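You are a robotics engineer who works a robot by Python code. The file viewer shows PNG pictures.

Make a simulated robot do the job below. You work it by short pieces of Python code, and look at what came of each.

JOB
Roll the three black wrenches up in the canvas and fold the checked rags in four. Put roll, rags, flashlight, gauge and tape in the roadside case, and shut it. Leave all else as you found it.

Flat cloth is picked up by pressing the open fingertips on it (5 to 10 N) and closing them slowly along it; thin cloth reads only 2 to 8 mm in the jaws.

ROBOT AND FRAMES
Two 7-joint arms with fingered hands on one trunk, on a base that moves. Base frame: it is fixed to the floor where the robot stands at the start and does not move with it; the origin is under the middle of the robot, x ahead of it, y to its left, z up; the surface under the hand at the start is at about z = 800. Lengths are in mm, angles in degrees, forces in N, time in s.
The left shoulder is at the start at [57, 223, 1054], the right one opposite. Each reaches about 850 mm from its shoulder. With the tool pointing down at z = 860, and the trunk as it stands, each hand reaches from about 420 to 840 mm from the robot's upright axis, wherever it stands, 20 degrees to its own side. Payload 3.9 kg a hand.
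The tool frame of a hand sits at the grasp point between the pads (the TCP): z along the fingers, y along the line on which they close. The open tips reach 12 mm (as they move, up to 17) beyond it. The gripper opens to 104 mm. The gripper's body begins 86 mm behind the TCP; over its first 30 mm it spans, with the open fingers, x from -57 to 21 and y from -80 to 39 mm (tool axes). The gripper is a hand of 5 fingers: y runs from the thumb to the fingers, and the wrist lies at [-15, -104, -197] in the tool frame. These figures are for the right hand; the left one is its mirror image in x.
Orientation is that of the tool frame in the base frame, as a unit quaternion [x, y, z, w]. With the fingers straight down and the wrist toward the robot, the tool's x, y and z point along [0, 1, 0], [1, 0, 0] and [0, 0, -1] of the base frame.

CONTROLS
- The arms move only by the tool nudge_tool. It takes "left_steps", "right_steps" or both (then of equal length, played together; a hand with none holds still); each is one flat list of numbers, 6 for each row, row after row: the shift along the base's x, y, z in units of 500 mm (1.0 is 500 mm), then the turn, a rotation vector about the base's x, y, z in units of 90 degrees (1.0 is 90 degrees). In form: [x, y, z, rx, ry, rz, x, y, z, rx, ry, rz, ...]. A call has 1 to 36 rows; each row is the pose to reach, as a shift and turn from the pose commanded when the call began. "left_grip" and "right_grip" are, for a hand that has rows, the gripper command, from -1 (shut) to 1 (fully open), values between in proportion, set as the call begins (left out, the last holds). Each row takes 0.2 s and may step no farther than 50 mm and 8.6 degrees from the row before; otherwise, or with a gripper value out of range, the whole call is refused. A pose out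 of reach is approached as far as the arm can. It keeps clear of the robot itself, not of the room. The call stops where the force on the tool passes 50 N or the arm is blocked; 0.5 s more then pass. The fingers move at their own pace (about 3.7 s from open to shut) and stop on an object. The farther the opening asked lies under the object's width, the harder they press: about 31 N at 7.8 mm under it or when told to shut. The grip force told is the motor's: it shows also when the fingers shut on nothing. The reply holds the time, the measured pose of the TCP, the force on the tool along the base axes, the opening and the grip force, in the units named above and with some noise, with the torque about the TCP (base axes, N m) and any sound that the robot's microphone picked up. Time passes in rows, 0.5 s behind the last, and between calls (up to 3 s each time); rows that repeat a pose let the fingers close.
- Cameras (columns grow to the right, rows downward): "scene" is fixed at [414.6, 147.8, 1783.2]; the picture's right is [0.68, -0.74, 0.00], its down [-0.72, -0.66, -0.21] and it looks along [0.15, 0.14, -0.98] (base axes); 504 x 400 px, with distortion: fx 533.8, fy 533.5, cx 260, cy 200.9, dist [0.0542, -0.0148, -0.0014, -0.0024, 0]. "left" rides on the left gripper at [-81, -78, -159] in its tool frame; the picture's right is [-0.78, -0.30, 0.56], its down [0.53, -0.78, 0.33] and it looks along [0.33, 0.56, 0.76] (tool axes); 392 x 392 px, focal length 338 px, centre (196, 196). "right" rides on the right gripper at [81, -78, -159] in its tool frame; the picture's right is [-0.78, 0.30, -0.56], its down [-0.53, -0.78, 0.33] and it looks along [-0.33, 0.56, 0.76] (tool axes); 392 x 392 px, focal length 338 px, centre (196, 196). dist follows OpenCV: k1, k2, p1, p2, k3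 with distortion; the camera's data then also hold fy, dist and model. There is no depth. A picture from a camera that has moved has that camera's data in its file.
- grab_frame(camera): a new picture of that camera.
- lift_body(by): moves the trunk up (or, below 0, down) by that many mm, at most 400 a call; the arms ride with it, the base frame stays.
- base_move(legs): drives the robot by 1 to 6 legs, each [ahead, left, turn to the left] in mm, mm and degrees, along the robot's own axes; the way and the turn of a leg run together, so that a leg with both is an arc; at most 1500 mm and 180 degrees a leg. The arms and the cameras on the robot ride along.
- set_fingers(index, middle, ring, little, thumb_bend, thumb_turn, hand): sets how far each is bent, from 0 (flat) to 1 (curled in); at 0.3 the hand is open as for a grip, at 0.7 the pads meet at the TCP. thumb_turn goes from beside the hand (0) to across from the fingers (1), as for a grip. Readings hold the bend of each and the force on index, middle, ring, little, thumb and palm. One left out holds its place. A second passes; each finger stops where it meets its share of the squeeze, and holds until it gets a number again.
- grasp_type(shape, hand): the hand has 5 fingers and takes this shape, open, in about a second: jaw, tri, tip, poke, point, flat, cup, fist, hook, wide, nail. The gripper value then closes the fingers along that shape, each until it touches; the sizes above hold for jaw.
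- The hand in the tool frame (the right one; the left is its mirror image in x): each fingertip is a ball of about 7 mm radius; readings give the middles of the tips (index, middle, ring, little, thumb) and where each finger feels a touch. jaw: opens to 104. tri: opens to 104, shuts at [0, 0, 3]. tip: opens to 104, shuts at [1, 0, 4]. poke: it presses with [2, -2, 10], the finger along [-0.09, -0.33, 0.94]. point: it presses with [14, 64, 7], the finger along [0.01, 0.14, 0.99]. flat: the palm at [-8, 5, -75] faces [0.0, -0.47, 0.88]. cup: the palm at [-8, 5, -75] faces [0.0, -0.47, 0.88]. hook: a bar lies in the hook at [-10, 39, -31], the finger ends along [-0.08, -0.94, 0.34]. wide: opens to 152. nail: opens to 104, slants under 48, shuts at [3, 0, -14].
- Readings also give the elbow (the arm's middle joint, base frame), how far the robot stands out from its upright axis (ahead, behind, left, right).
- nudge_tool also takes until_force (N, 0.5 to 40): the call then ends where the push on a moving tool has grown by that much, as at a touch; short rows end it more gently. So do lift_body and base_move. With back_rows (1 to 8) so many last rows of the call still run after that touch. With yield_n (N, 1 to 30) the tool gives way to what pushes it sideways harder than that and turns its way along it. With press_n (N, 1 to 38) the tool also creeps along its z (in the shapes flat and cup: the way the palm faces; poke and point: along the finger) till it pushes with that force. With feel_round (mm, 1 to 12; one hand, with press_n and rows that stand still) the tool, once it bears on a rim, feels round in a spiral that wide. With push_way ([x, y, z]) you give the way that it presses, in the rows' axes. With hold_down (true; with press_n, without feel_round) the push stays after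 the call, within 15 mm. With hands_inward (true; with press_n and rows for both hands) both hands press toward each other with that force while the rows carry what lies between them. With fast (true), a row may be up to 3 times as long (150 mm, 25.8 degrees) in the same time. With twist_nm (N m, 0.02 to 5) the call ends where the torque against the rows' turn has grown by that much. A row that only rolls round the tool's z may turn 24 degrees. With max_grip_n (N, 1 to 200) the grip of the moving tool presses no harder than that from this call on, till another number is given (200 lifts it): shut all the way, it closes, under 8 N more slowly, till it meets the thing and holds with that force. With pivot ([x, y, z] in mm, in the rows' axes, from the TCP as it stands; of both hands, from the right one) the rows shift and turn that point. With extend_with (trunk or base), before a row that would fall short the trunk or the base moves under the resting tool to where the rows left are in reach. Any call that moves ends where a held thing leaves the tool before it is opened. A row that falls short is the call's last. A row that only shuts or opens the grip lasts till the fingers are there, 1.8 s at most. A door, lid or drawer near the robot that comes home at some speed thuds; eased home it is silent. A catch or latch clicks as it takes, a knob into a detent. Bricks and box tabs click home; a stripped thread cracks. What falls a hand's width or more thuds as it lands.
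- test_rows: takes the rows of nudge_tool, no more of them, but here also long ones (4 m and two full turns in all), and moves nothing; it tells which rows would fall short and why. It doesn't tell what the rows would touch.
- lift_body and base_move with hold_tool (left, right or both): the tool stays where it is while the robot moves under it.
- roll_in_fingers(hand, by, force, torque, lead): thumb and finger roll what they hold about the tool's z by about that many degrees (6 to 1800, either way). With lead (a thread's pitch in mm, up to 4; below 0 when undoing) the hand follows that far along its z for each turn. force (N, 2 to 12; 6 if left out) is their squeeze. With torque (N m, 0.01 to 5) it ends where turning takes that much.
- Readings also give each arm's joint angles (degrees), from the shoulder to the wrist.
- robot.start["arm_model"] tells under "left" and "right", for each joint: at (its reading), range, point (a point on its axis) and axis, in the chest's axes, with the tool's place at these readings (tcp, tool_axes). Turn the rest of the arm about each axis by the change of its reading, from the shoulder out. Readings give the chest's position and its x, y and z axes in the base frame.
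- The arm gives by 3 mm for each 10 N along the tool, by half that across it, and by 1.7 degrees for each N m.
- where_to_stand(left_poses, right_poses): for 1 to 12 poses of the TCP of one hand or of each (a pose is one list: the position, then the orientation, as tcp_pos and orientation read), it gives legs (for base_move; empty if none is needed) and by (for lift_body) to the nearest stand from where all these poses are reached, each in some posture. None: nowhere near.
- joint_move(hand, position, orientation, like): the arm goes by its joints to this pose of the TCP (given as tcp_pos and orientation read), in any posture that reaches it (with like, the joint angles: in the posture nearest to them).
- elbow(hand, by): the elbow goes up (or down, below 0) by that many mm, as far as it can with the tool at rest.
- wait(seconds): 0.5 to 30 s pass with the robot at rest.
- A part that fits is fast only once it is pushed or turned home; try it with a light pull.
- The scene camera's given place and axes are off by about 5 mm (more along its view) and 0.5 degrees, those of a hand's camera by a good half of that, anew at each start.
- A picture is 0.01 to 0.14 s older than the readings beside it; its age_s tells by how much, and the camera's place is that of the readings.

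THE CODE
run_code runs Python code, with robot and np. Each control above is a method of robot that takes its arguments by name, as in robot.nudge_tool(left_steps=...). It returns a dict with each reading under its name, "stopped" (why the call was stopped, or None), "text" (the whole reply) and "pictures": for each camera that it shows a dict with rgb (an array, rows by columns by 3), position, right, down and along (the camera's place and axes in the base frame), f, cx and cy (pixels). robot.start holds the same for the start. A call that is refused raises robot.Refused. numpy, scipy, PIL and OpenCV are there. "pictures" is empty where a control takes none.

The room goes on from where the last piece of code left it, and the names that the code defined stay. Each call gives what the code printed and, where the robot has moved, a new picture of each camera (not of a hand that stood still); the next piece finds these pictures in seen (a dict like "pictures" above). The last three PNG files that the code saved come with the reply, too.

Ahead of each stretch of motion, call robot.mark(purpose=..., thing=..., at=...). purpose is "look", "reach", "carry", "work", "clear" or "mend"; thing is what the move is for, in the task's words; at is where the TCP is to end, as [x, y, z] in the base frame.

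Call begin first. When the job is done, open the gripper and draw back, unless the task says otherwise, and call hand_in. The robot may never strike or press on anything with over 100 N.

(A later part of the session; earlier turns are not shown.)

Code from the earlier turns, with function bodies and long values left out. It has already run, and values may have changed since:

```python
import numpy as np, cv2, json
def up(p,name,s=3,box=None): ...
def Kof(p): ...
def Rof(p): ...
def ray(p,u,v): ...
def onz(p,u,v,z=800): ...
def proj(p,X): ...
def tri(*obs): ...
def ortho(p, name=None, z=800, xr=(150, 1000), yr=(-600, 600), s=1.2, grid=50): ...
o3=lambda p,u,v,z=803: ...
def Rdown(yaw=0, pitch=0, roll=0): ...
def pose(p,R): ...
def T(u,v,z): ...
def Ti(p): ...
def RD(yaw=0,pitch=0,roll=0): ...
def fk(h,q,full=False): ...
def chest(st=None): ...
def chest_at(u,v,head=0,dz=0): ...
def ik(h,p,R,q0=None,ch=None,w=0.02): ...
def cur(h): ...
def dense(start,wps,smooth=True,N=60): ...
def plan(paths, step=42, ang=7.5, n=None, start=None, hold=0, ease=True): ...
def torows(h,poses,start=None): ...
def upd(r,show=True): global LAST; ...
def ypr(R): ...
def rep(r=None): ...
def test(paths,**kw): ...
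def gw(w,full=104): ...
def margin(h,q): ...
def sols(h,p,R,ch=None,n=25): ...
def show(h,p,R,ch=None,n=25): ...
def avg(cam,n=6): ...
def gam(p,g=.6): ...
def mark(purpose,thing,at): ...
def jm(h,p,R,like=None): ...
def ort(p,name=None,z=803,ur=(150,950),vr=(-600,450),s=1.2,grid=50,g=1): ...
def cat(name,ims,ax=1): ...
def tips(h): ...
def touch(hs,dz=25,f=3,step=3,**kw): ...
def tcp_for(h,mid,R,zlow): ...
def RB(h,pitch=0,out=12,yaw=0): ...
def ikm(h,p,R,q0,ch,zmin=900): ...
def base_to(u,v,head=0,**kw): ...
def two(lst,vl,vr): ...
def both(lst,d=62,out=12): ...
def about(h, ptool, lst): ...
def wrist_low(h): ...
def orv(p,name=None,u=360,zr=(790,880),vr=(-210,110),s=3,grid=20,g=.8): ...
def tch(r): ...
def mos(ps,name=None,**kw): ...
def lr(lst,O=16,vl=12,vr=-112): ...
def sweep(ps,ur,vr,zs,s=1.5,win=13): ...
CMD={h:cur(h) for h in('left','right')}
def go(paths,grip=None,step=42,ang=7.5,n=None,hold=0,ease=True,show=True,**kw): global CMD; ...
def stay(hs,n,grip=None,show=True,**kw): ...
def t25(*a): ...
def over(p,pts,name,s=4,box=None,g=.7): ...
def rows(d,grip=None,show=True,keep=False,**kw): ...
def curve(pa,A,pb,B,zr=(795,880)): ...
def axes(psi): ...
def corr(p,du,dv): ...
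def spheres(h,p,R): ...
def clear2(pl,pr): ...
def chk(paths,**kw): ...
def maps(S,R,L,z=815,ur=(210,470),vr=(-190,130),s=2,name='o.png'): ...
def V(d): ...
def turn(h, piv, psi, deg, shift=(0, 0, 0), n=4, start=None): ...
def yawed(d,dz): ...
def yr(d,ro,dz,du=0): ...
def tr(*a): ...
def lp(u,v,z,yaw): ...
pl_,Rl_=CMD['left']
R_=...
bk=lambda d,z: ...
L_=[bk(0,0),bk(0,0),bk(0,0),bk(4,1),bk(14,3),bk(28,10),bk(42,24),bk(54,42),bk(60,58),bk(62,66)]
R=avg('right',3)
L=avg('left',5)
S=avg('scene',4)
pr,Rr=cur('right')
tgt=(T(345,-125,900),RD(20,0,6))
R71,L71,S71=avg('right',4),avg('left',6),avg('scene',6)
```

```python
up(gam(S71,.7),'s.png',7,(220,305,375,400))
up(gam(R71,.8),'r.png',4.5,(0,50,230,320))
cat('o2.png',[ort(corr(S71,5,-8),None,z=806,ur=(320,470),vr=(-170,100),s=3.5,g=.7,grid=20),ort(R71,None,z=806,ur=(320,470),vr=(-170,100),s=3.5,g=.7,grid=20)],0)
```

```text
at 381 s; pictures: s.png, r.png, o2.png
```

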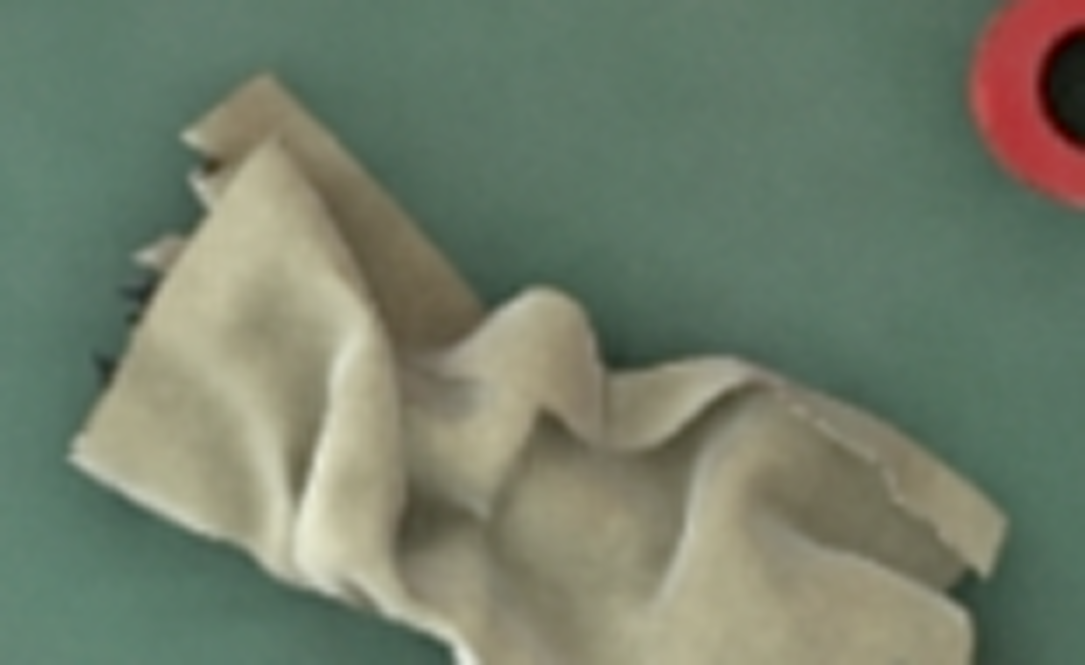

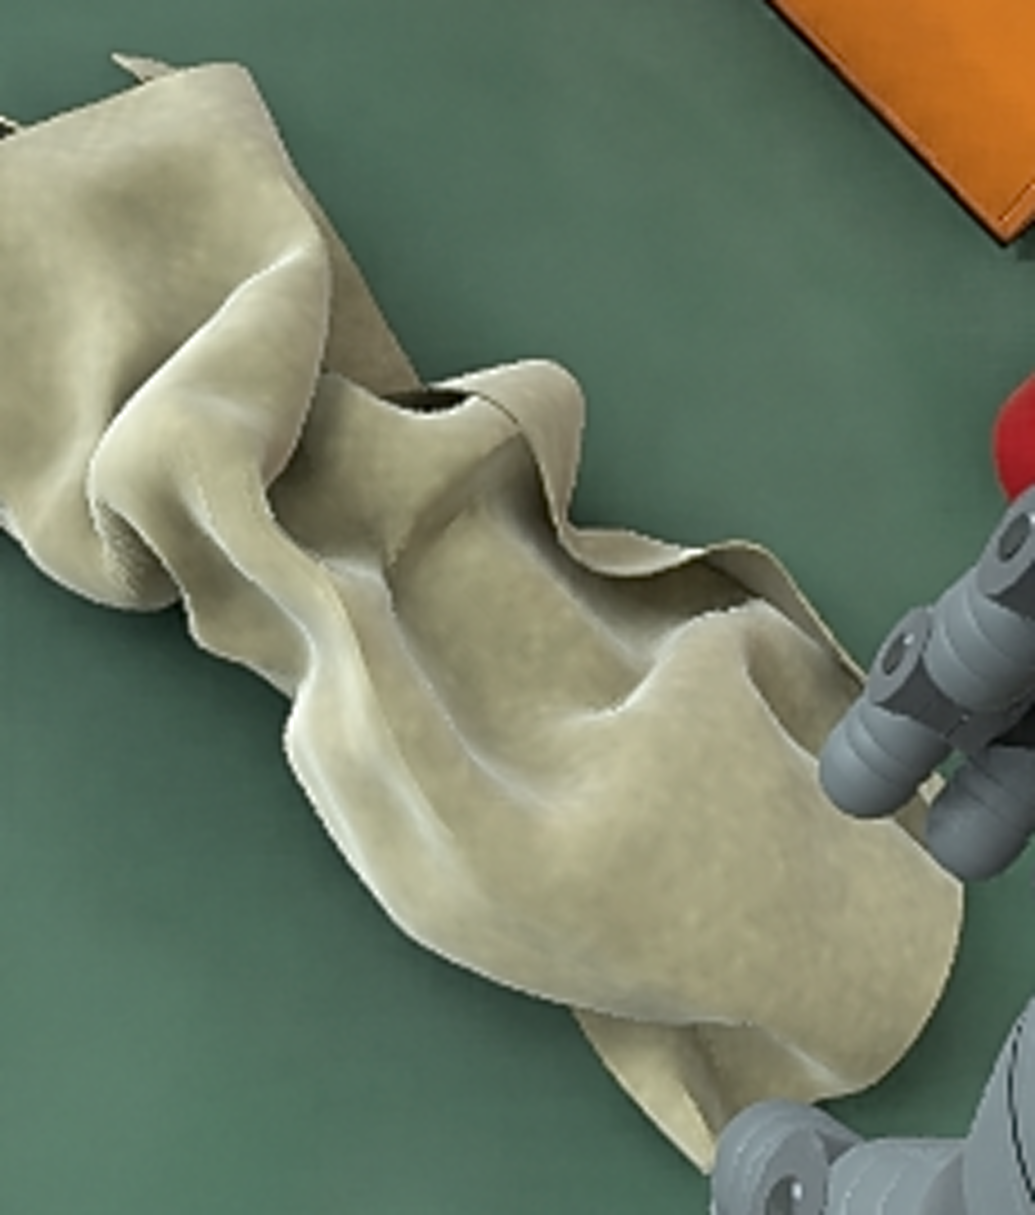

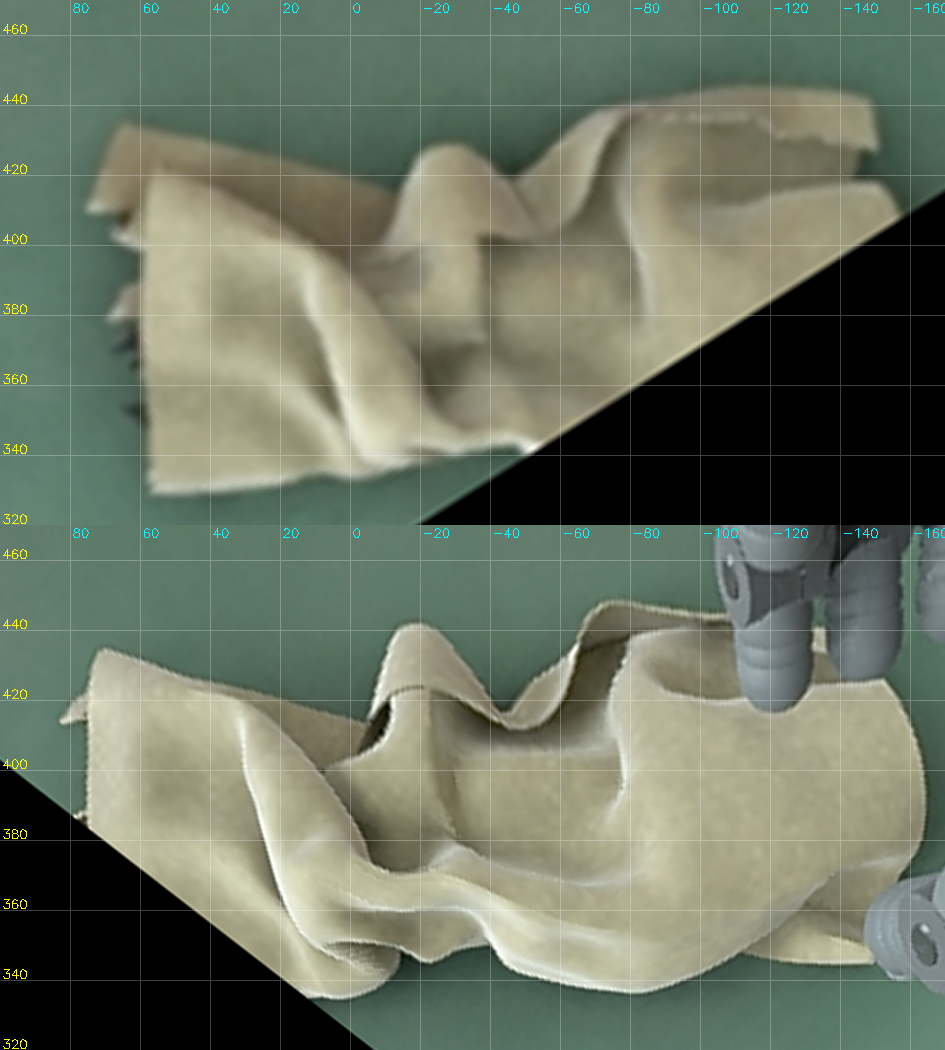

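```python
def fmid(h,w):
    y=7+ (59-7)*w/104
    return np.array([10.8 if h=='left' else -10.8,y,4.6])
def fp(h,u,v,z,yaw,pit,rol,w):
    R_=RD(yaw,pit,rol);return (T(u,v,z)-R_.apply(fmid(h,w)),R_)
W=56
Ls=[fp('left',405,95,885,-45,-16,-4,W),fp('left',423,44,850,-18,-27,-4,W),fp('left',422,43,824,-16,-28,-4,W)]
Rs=[fp('right',415,-122,885,12,-14,6,W),fp('right',438,-122,850,5,-27,5,W),fp('right',437,-122,824,4,-28,5,W)]
chk({'left':Ls,'right':Rs})
for h,p in (('left',Ls[-1]),('right',Rs[-1])):
    f=np.array([[-5.4,35,4.7],[10.8,35,4.6],[27.8,35,.9],[42,37,-13],[0,-36,2.4]])
    if h=='right': f[:,0]*=-1
    print(h,np.round([Ti(p[0]+p[1].apply(x)) for x in f],1).tolist())
chk({'left':Ls+[fp('left',476,62,811,-8,-25,-4,W)],'right':Rs+[fp('right',478,-142,811,3,-25,5,W)]})
```

```text
cam/body clearance [(216, 210), (201, 196), (167, 183), (130, 170), (95, 157), (61, 142), (28, 126), (2, 115), (-11, 110), (-13, 110)]
10 rows: every row is in reach
left [[417.5, 27.5, 825.0], [422.0, 43.0, 824.0], [428.4, 59.0, 826.1], [440.5, 71.1, 836.4], [360.4, 52.0, 859.9]]
right [[435.8, -105.9, 825.3], [437.0, -122.0, 824.0], [439.9, -139.1, 825.8], [449.3, -153.6, 835.8], [375.0, -118.6, 860.1]]
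cam/body clearance [(217, 211), (202, 197), (170, 184), (135, 171), (101, 159), (67, 145), (35, 129), (8, 117), (-9, 111), (-14, 113), (-1, 140), (8, 151)]
12 rows: every row is in reach
at 381 s; pictures: scene
```

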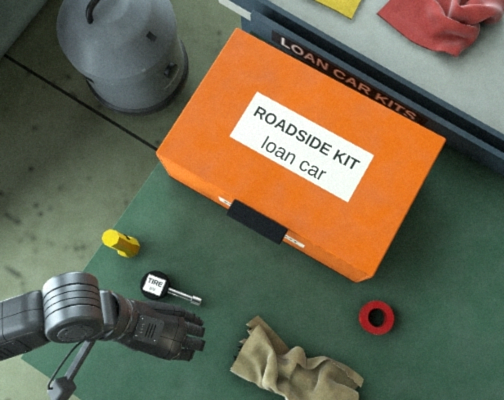

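```python
for rl,rr in((-8,9),(-10,10),(-11,12)):
    a=fp('left',422.5,45,824,-14,-26,rl,W);b=fp('right',437,-125,824,0,-28,rr,W)
    print(rl,rr,clear2(a,b))
    for h,p in (('left',a),('right',b)):
        f=np.array([[-5.4,35,4.7],[10.8,35,4.6],[27.8,35,.9],[42,37,-13],[0,-36,2.4]])
        if h=='right': f[:,0]*=-1
        print('  ',h,np.round([Ti(p[0]+p[1].apply(x)) for x in f],1).tolist())
```

```text
-8 9 (14, 124)
   left [[418.6, 29.4, 826.2], [422.5, 45.0, 824.0], [428.3, 61.4, 824.9], [439.7, 74.7, 834.5], [360.0, 54.3, 858.3]]
   right [[437.0, -109.0, 826.4], [437.0, -125.0, 824.0], [438.7, -142.3, 824.6], [447.0, -158.1, 833.5], [375.3, -119.9, 860.5]]
-10 10 (23, 126)
   left [[418.6, 29.5, 826.7], [422.5, 45.0, 824.0], [428.3, 61.4, 824.3], [439.8, 75.0, 833.3], [360.3, 55.5, 858.5]]
   right [[437.0, -109.0, 826.7], [437.0, -125.0, 824.0], [438.7, -142.3, 824.3], [447.0, -158.3, 833.0], [375.3, -120.5, 860.6]]
-11 12 (32, 128)
   left [[418.6, 29.6, 827.0], [422.5, 45.0, 824.0], [428.3, 61.4, 824.0], [439.8, 75.2, 832.7], [360.5, 56.0, 858.6]]
   right [[437.0, -109.1, 827.3], [437.0, -125.0, 824.0], [438.7, -142.3, 823.7], [447.0, -158.6, 831.8], [375.3, -121.8, 860.7]]
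at 381 s; pictures: none, as the robot has not moved
```

```python
Ls=[fp('left',405,95,885,-45,-16,-7,W),fp('left',424,46,850,-16,-25,-9,W),fp('left',423,44,824,-14,-26,-9,W)]
Rs=[fp('right',415,-125,885,10,-14,8,W),fp('right',439,-125,850,1,-27,10,W),fp('right',437.5,-124,824,0,-28,10,W)]
chk({'left':Ls,'right':Rs})
mark('mend','canvas',Rs[-1][0])
r=go({'left':Ls,'right':Rs},grip={'left':gw(W),'right':gw(W)},max_grip_n=200)
print(tips('left').round(1));print(tips('right').round(1))
R=avg('right',3);L=avg('left',4);S=avg('scene',3)
up(R,'r.png',2.5);up(gam(L,.8),'l.png',2.5)
```

```text
cam/body clearance [(217, 211), (204, 198), (173, 186), (139, 175), (108, 165), (81, 153), (55, 140), (34, 130), (21, 125), (18, 123)]
10 rows: every row is in reach
t 383.7 stopped: None
  L uvz [393.   44.1 844.7] ypr [-13.9 -25.6  -8.8] F [-0.7, 1.1, -0.4] w 56.1 g 0.0 ff [0.0, 0.1, 0.0, 0.0, 0.1, 0.0]
  R uvz [ 409.4 -116.8  846.1] ypr [  0.5 -27.9  10. ] F [-0.2, 0.2, 0.0] w 55.0 g 0.0 ff [0.1, 0.0, 0.0, 0.1, 0.0, 0.1]
   ["left joints allow a turn about the tool's z of: [90.0, -110.0]", "right joints allow a turn about the tool's z of: [80.0, -90.0]"]
[[420.   28.8 827.4]
 [424.7  44.  824.2]
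 [429.5  60.9 825.7]
 [440.1  73.8 833.9]
 [360.6  54.2 857.5]]
[[ 437.9 -107.5  827.8]
 [ 438.6 -123.7  824.8]
 [ 441.3 -141.2  825.3]
 [ 449.  -157.4  832.2]
 [ 376.2 -120.   859.5]]
at 384 s; pictures: scene, right, left, r.png, l.png
```

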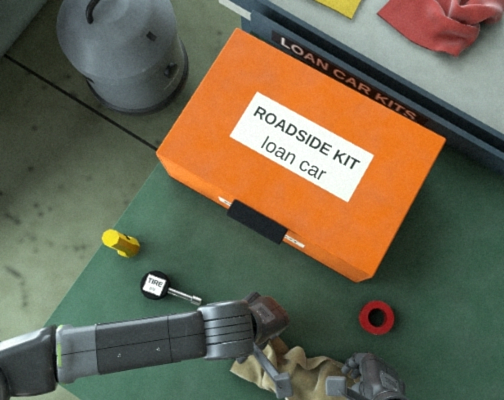

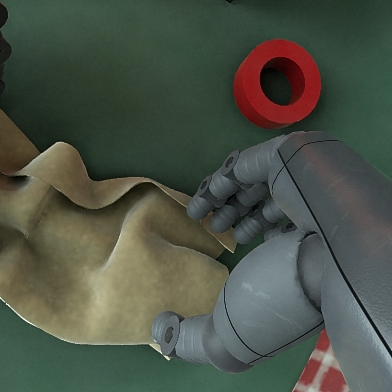

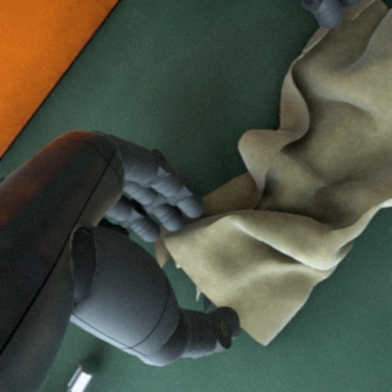

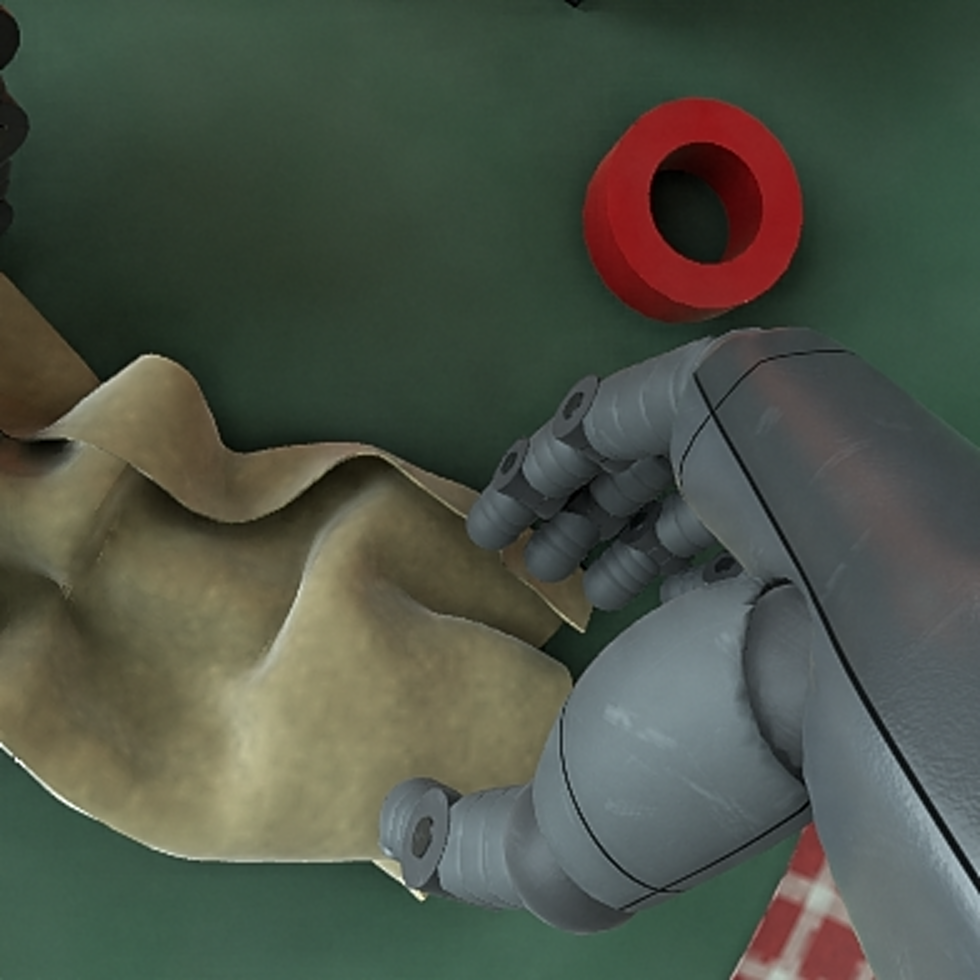

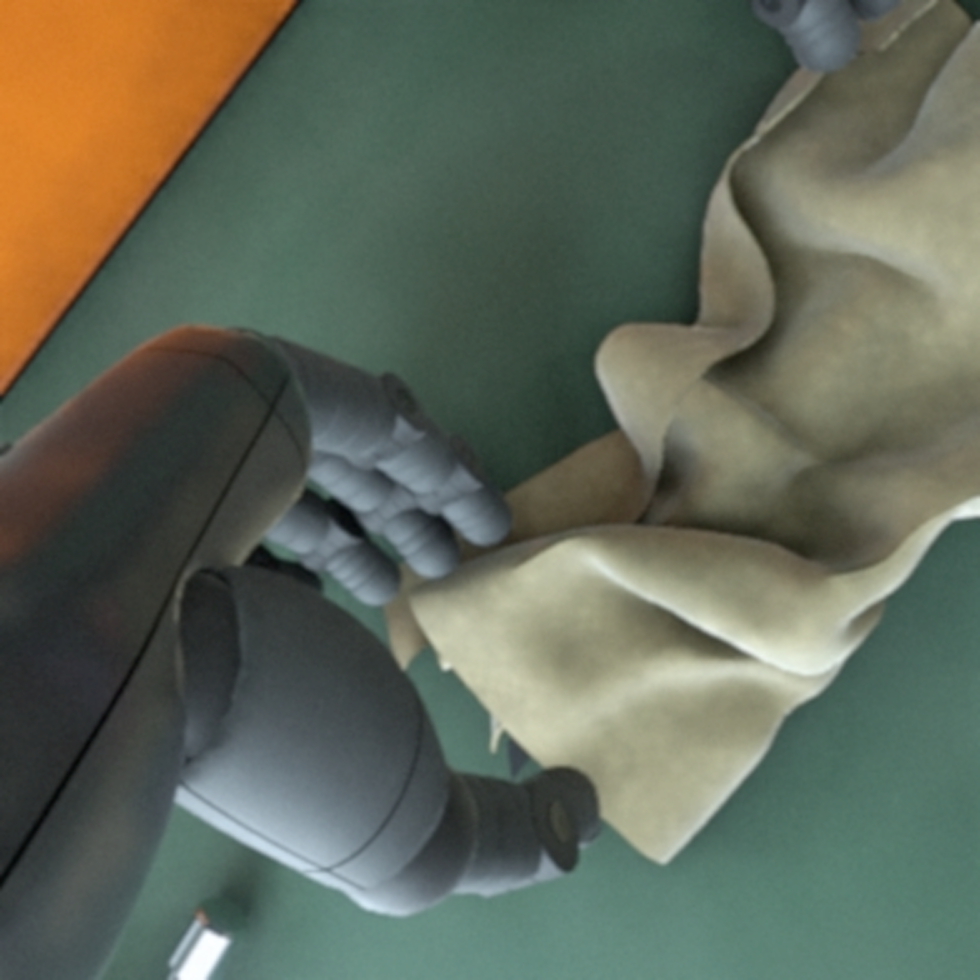

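```python
pl_,Rl_=cur('left');pr,Rr=cur('right')
d=lambda a,b,c:V(np.array([a,b,c],float))
r=rows({'left':[(pl_+d(-2,0,-5),Rl_),(pl_+d(-3,0,-9),Rl_),(pl_+d(-3,0,-11.5),Rl_)],'right':[(pr+d(-2,0,-5),Rr),(pr+d(-4,0,-9),Rr),(pr+d(-4,0,-12),Rr)]})
r=stay(['left','right'],3,None,press_n=4)
print(tips('left').round(1));print(tips('right').round(1))
pl_,Rl_=cur('left');pr,Rr=cur('right')
k=np.linspace(0,1,8)[1:]
r=rows({'left':[(pl_+d(42*t,16*t,0),Rl_) for t in k],'right':[(pr+d(34*t,-14*t,0),Rr) for t in k]},press_n=4)
print(tips('left').round(1));print(tips('right').round(1))
R=avg('right',3);L=avg('left',4);S=avg('scene',3)
up(R,'r.png',2.5);up(gam(L,.8),'l.png',2.5)
```

```text
t 384.7 stopped: None
  L uvz [390.4  44.5 833.4] ypr [-13.9 -25.7  -8.9] F [-0.6, 0.7, -0.4] w 56.1 g 0.2 ff [0.0, 0.0, 0.1, 0.1, 0.1, 0.1]
  R uvz [ 405.1 -116.7  833.4] ypr [  0.5 -27.9  10. ] F [-0.2, -0.1, -0.1] w 55.0 g 0.0 ff [0.0, 0.0, 0.0, 0.0, 0.0, 0.1]
   ["left joints allow a turn about the tool's z of: [90.0, -110.0]", "right joints allow a turn about the tool's z of: [80.0, -90.0]"]
t 385.6 stopped: None
  L uvz [387.5  44.1 828.6] ypr [-13.9 -25.6  -8.8] F [-0.1, 1.4, 0.4] w 55.9 g 0.0 ff [0.0, 0.0, 0.0, 0.1, 0.0, 0.0]
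  R uvz [ 403.1 -116.1  829.6] ypr [  0.5 -27.9  10. ] F [0.0, -0.1, 0.7] w 55.0 g 0.1 ff [0.1, 0.0, 0.1, 0.0, 0.0, 0.0]
   ["left joints allow a turn about the tool's z of: [90.0, -110.0]", "right joints allow a turn about the tool's z of: [90.0, -90.0]"]
[[414.5  28.8 811.3]
 [419.2  44.  808.1]
 [424.   60.8 809.6]
 [434.6  73.8 817.8]
 [355.2  54.2 841.4]]
[[ 431.6 -106.8  811.3]
 [ 432.4 -122.9  808.3]
 [ 435.1 -140.4  808.8]
 [ 442.8 -156.6  815.7]
 [ 369.9 -119.3  843. ]]
t 387.7 stopped: None
  L uvz [425.4  59.1 826.9] ypr [-13.9 -25.2  -8.7] F [-2.7, 0.2, 12.3] w 54.6 g 0.0 ff [0.1, 0.1, 0.0, 0.0, 0.0, 0.0]
  R uvz [ 432.6 -127.7  828.2] ypr [  0.1 -27.5  10.1] F [-2.6, 0.1, 12.0] w 54.6 g 0.1 ff [0.0, 0.0, 0.0, 0.1, 0.0, 0.0]
   ["left joints allow a turn about the tool's z of: [70.0, -90.0]", "right joints allow a turn about the tool's z of: [70.0, -80.0]"]
[[452.   41.9 809.1]
 [455.   60.2 807.6]
 [460.9  76.  808.8]
 [472.5  88.8 816.5]
 [392.9  69.1 839.4]]
[[ 461.3 -118.6  810.1]
 [ 460.2 -135.1  807.8]
 [ 462.2 -151.5  808.2]
 [ 472.  -168.5  814.5]
 [ 399.3 -130.8  841.4]]
at 388 s; pictures: scene, right, left, r.png, l.png
```

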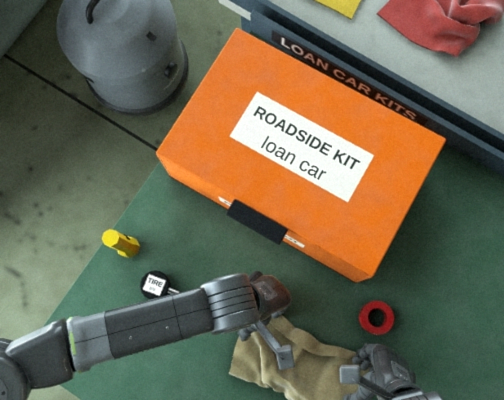

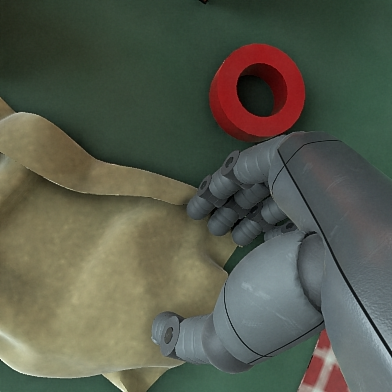

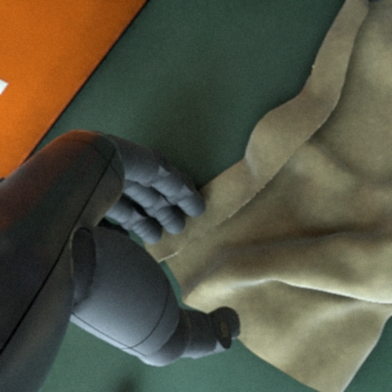

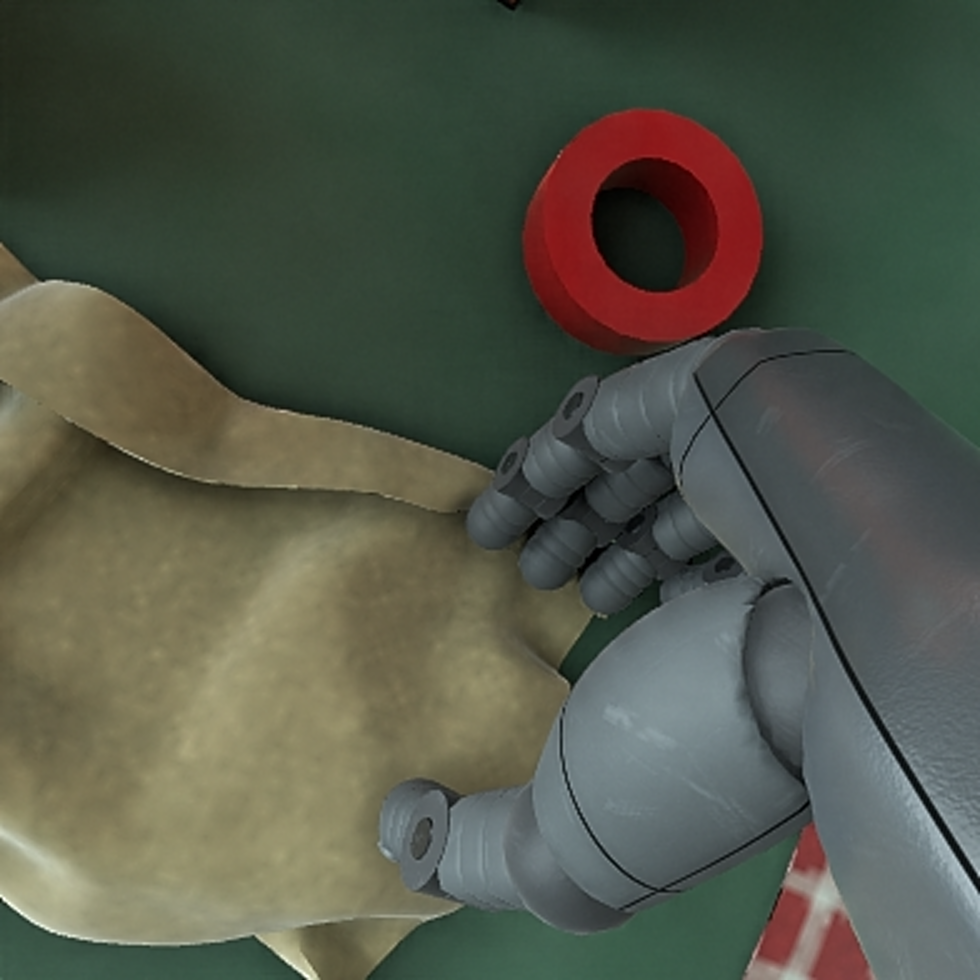

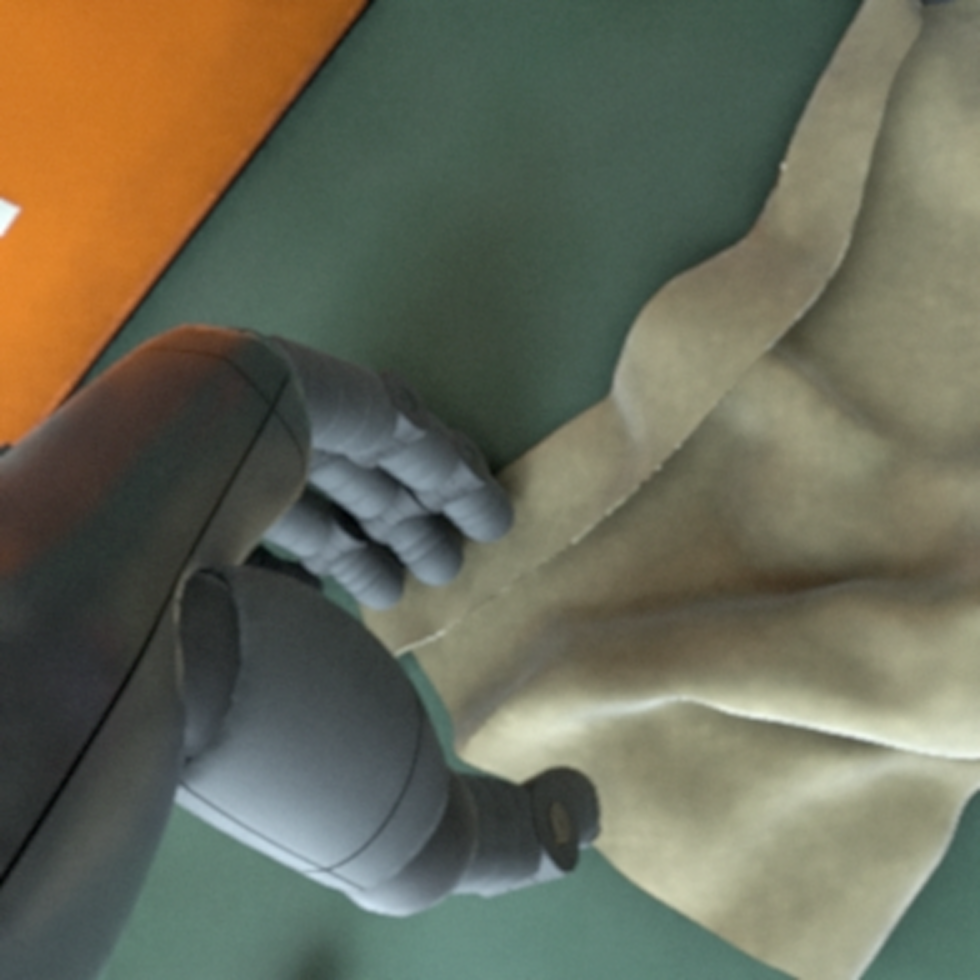

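```python
def m3(z=806,ur=(310,500),vr=(-190,120),s=2.6,name='o2.png',n=4,cams=('left','right')):
    global S,R,L
    R=avg('right',n);L=avg('left',n);S=avg('scene',n)
    d={'left':L,'right':R,'scene':corr(S,5,-8)}
    cat(name,[ort(d[c],None,z=z,ur=ur,vr=vr,s=s,g=.75,grid=20) for c in cams],0)
m3(cams=('scene','left','right'),s=2)
```

```text
at 388 s; pictures: o2.png
```

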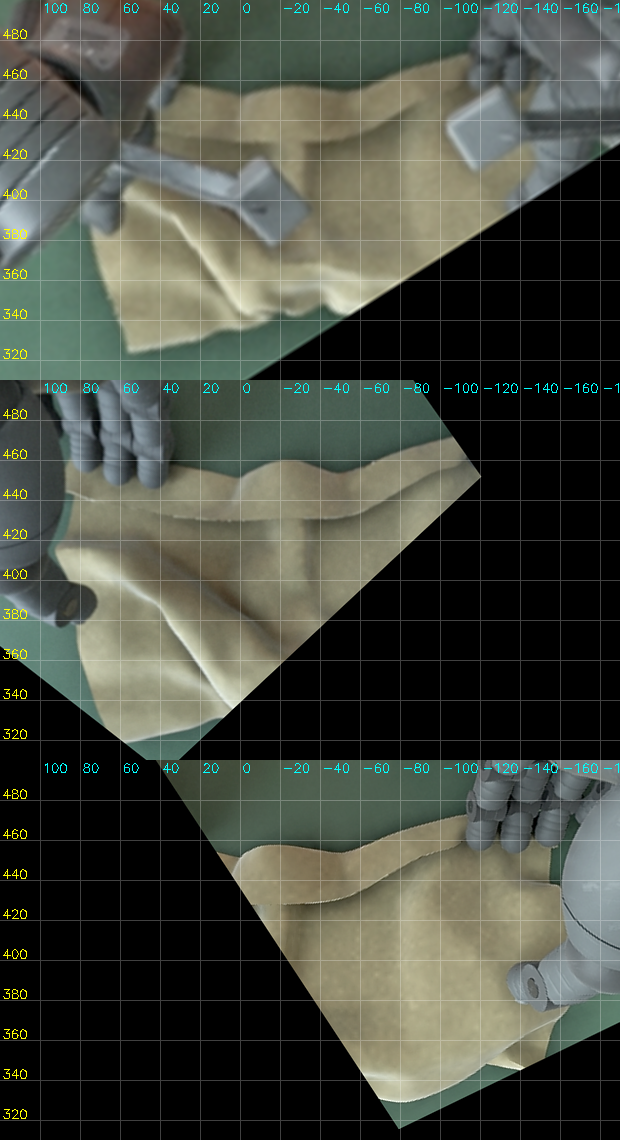

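```python
def lerp(a,b,t): return tuple(np.array(a)+(np.array(b)-np.array(a))*t)
a_l=(455,60.2,807.6,-13.9,-25.2,-8.7,54.6);m_l=(483,69,808.8,-10,-20,-8,46);e_l=(485,71,809.5,-4,-3,-6,40)
a_r=(460.2,-135.1,807.8,0.1,-27.5,10.1,54.6);m_r=(472,-147,809,1,-21,9,46);e_r=(473,-149,809.7,2,-3,6,40)
Ls=[fp('left',*lerp(a_l,m_l,t)) for t in np.linspace(0,1,6)[1:]]+[fp('left',*lerp(m_l,e_l,t)) for t in np.linspace(0,1,5)[1:]]
Rs=[fp('right',*lerp(a_r,m_r,t)) for t in np.linspace(0,1,6)[1:]]+[fp('right',*lerp(m_r,e_r,t)) for t in np.linspace(0,1,5)[1:]]
print([clear2(a,b) for a,b in zip(Ls,Rs)])
print(Ti(fp('left',*a_l)[0]),Ti(cur('left')[0]),Ti(fp('right',*a_r)[0]),Ti(cur('right')[0]))
print(robot.test_rows(left_steps=torows('left',Ls,cur('left')),right_steps=torows('right',Rs,cur('right')))['text'][:100])
```

```text
[(41, 154), (43, 158), (44, 162), (46, 166), (49, 171), (45, 172), (41, 173), (36, 174), (32, 175)]
[424.9  59.6 827.8] [425.4  59.1 826.9] [ 431.9 -128.   829.3] [ 432.6 -127.7  828.2]
every row is in reach
left fingertips at the last pose, as now bent (base frame): [[474.0, 140.0, 80
at 388 s; pictures: scene
```

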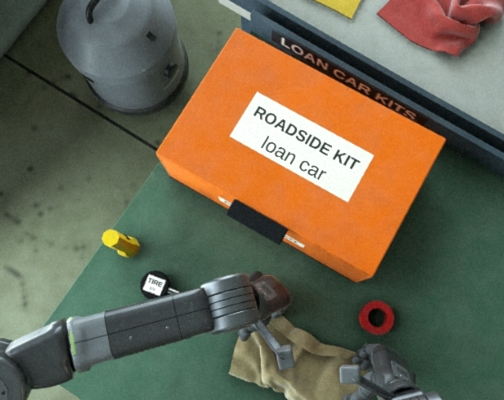

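```python
m_l=(483,69,808.6,-10,-18,-8,54.6);m_r=(472,-147,809,1,-19,9,54.6)
Ls=[fp('left',*lerp(a_l,m_l,t)) for t in np.linspace(0,1,6)[1:]]
Rs=[fp('right',*lerp(a_r,m_r,t)) for t in np.linspace(0,1,6)[1:]]
CMD['left']=cur('left');CMD['right']=cur('right')
r=rows({'left':Ls,'right':Rs},keep=True)
print(tips('left').round(1));print(tips('right').round(1))
m3(cams=('scene','left','right'),s=2)
```

```text
t 389.2 stopped: None
  L uvz [451.7  66.2 824.7] ypr [-10.  -17.8  -8. ] F [-1.3, -0.2, 10.1] w 56.3 g 0.1 ff [0.0, 0.0, 0.1, 0.0, 0.0, 0.1]
  R uvz [ 441.7 -138.5  825.4] ypr [  1.4 -19.1   8.8] F [-0.9, 1.3, 8.3] w 57.1 g 0.1 ff [0.1, 0.1, 0.1, 0.0, 0.0, 0.1]
   ["left joints allow a turn about the tool's z of: [70.0, -90.0]", "right joints allow a turn about the tool's z of: [90.0, -80.0]"]
[[481.4  52.7 812.1]
 [485.6  69.7 808.8]
 [492.3  85.4 810.1]
 [497.1  99.8 819.7]
 [417.2  73.5 832.8]]
[[ 472.7 -129.8  811.4]
 [ 475.1 -146.4  807.9]
 [ 478.  -162.3  809. ]
 [ 482.4 -179.7  818.3]
 [ 406.8 -141.2  833.7]]
at 389 s; pictures: scene, right, left, o2.png
```

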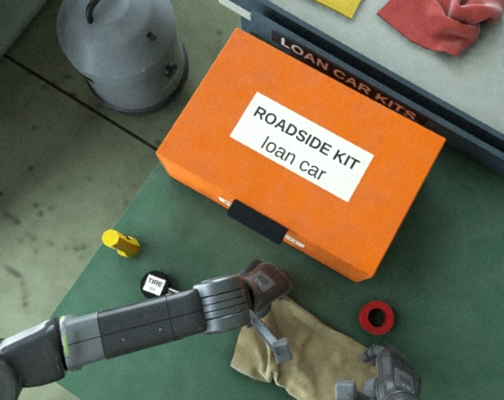

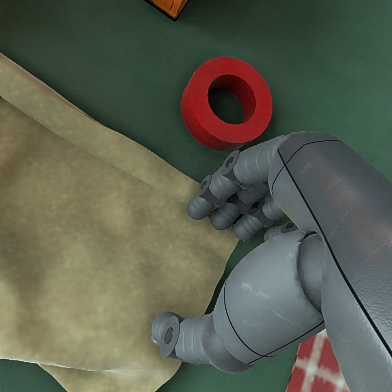

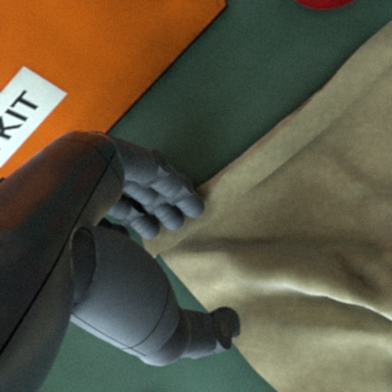

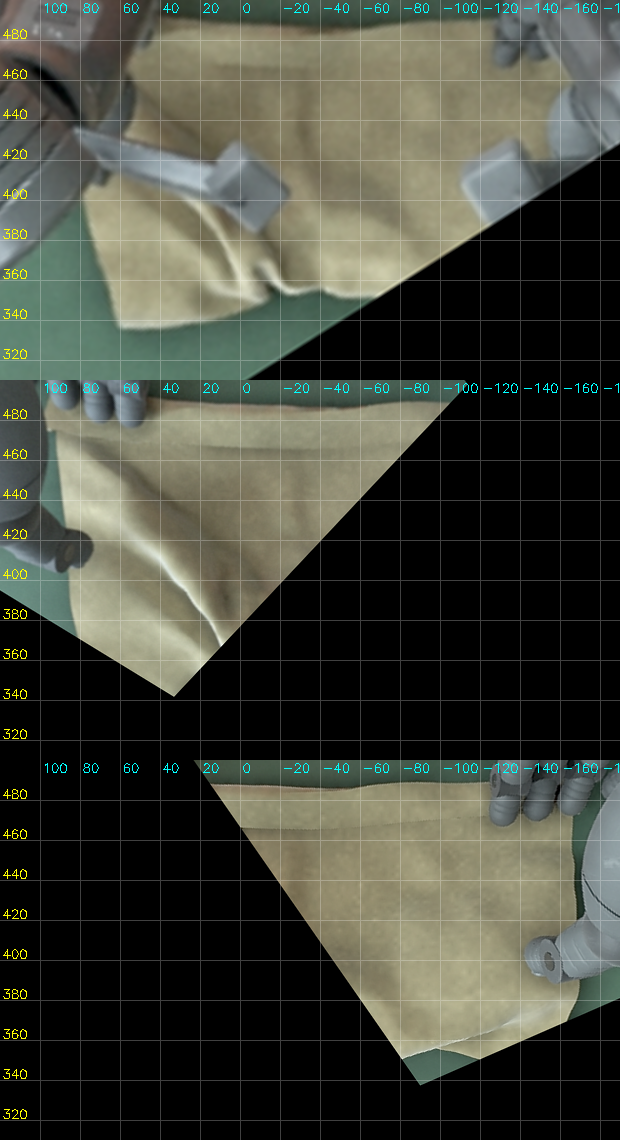

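```python
a_l=(485.6,69.7,808.8,-10,-17.8,-8,40);a_r=(475.1,-146.4,807.9,1.4,-19.1,8.8,40)
e_l=(483,70,811,-4,-1,-5,37);e_r=(479,-147,810.5,2,-1,5,37)
Ls=[fp('left',*lerp(a_l,e_l,t)) for t in np.linspace(0,1,5)[1:]]
Rs=[fp('right',*lerp(a_r,e_r,t)) for t in np.linspace(0,1,5)[1:]]
print([clear2(a,b) for a,b in zip(Ls,Rs)])
CMD['left']=cur('left');CMD['right']=cur('right')
Ls=[(p+[0,0,1.5],R_) for p,R_ in Ls];Rs=[(p+[0,0,1.5],R_) for p,R_ in Rs]
mark('mend','canvas',Rs[-1][0])
r=rows({'left':Ls,'right':Rs},grip={'left':gw(37),'right':gw(37)},keep=True)
print(tips('left').round(1));print(tips('right').round(1))
m3(cams=('left','right'),s=2.4,ur=(380,520))
```

```text
[(42, 170), (36, 170), (29, 171), (22, 168)]
t 390.8 stopped: stopped in row 4 (right hand): the held thing left the tool; the commanded pose is now the measured one
  L uvz [455.8  62.1 813.2] ypr [-4.1 -1.7 -4.9] F [-0.7, 0.7, -0.1] w 24.1 g 3.3 ff [0.1, 0.0, 0.0, 0.1, 0.0, 0.1]
  R uvz [ 452.4 -138.5  813.6] ypr [ 1.7 -1.2  5.3] F [-0.5, 0.0, 0.8] w 31.5 g 0.2 ff [0.0, 0.0, 0.0, 0.1, 0.0, 0.0]
   ["left joints allow a turn about the tool's z of: [110.0, -120.0]", "right joints allow a turn about the tool's z of: [110.0, -120.0]", 'stopped in row 4 (right hand): the held thing left the tool; the commanded pose is now the measured one']
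[[469.9  55.7 810.6]
 [473.8  71.1 808.2]
 [472.4  89.2 810.4]
 [476.1 104.8 821.4]
 [442.1  61.6 812.6]]
[[ 477.5 -131.2  810.4]
 [ 476.8 -148.1  808.1]
 [ 478.5 -165.6  810.8]
 [ 480.8 -181.6  821.4]
 [ 427.6 -138.7  810.9]]
at 391 s; pictures: scene, right, left, o2.png
```

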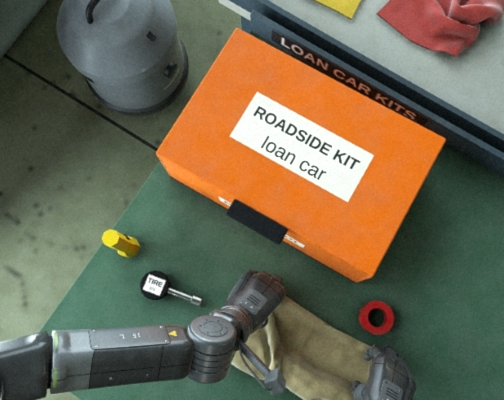

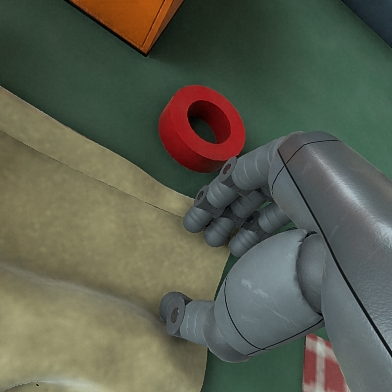

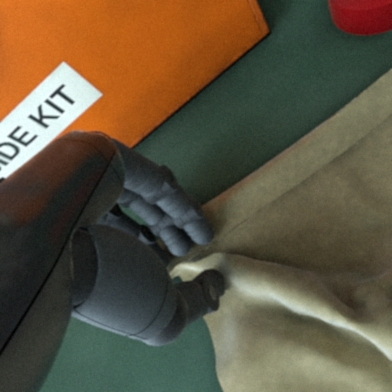

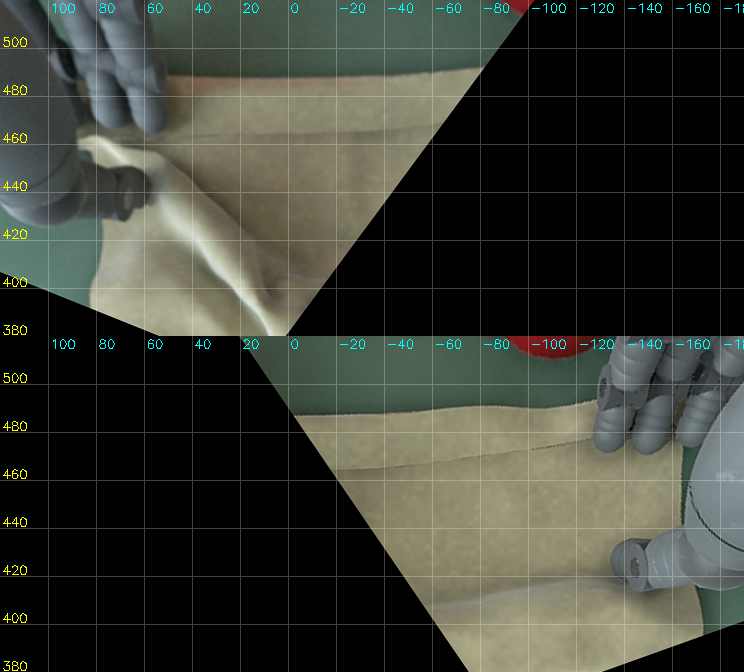

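```python
r=stay(['left','right'],3,None,press_n=7)
r=stay(['left','right'],7,-1,press_n=7,max_grip_n=200)
print(tips('left').round(1));print(tips('right').round(1))
R=avg('right',3);L=avg('left',4)
up(R,'r.png',2.5);up(gam(L,.8),'l.png',2.5)
```

```text
t 392.0 stopped: None
  L uvz [456.7  61.5 812.3] ypr [-4.2 -1.4 -5. ] F [-0.2, 1.1, 6.4] w 18.3 g 1.0 ff [0.0, 0.0, 0.0, 0.0, 0.0, 0.0]
  R uvz [ 453.4 -138.4  812.4] ypr [ 1.8 -0.8  5.2] F [1.1, -0.1, 6.8] w 37.0 g 0.0 ff [0.0, 0.8, 0.0, 0.1, 0.0, 0.0]
   ["left joints allow a turn about the tool's z of: [110.0, -120.0]", "right joints allow a turn about the tool's z of: [110.0, -120.0]"]
t 395.6 stopped: None
  L uvz [456.6  61.6 813. ] ypr [-4.2 -1.4 -5.1] F [-1.0, 1.6, 6.8] w 0.0 g 31.1 ff [0.1, 0.1, 0.1, 0.0, 0.0, 0.0]
  R uvz [ 452.8 -137.7  812.2] ypr [ 1.8 -1.1  5.4] F [-1.1, -0.8, 7.0] w 0.0 g 31.1 ff [0.2, 0.0, 0.0, 0.1, 0.0, 0.1]
   ["left joints allow a turn about the tool's z of: [110.0, -120.0]", "right joints allow a turn about the tool's z of: [110.0, -120.0]"]
[[464.6  52.9 808.7]
 [456.9  72.5 810.5]
 [458.5  87.9 810.9]
 [461.4 105.1 821. ]
 [456.6  61.2 812.6]]
[[ 457.7 -130.2  807.4]
 [ 454.1 -148.   808. ]
 [ 453.8 -165.4  810. ]
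 [ 456.2 -180.7  819.9]
 [ 447.2 -136.5  808.1]]
at 398 s; pictures: scene, right, left, r.png, l.png
```

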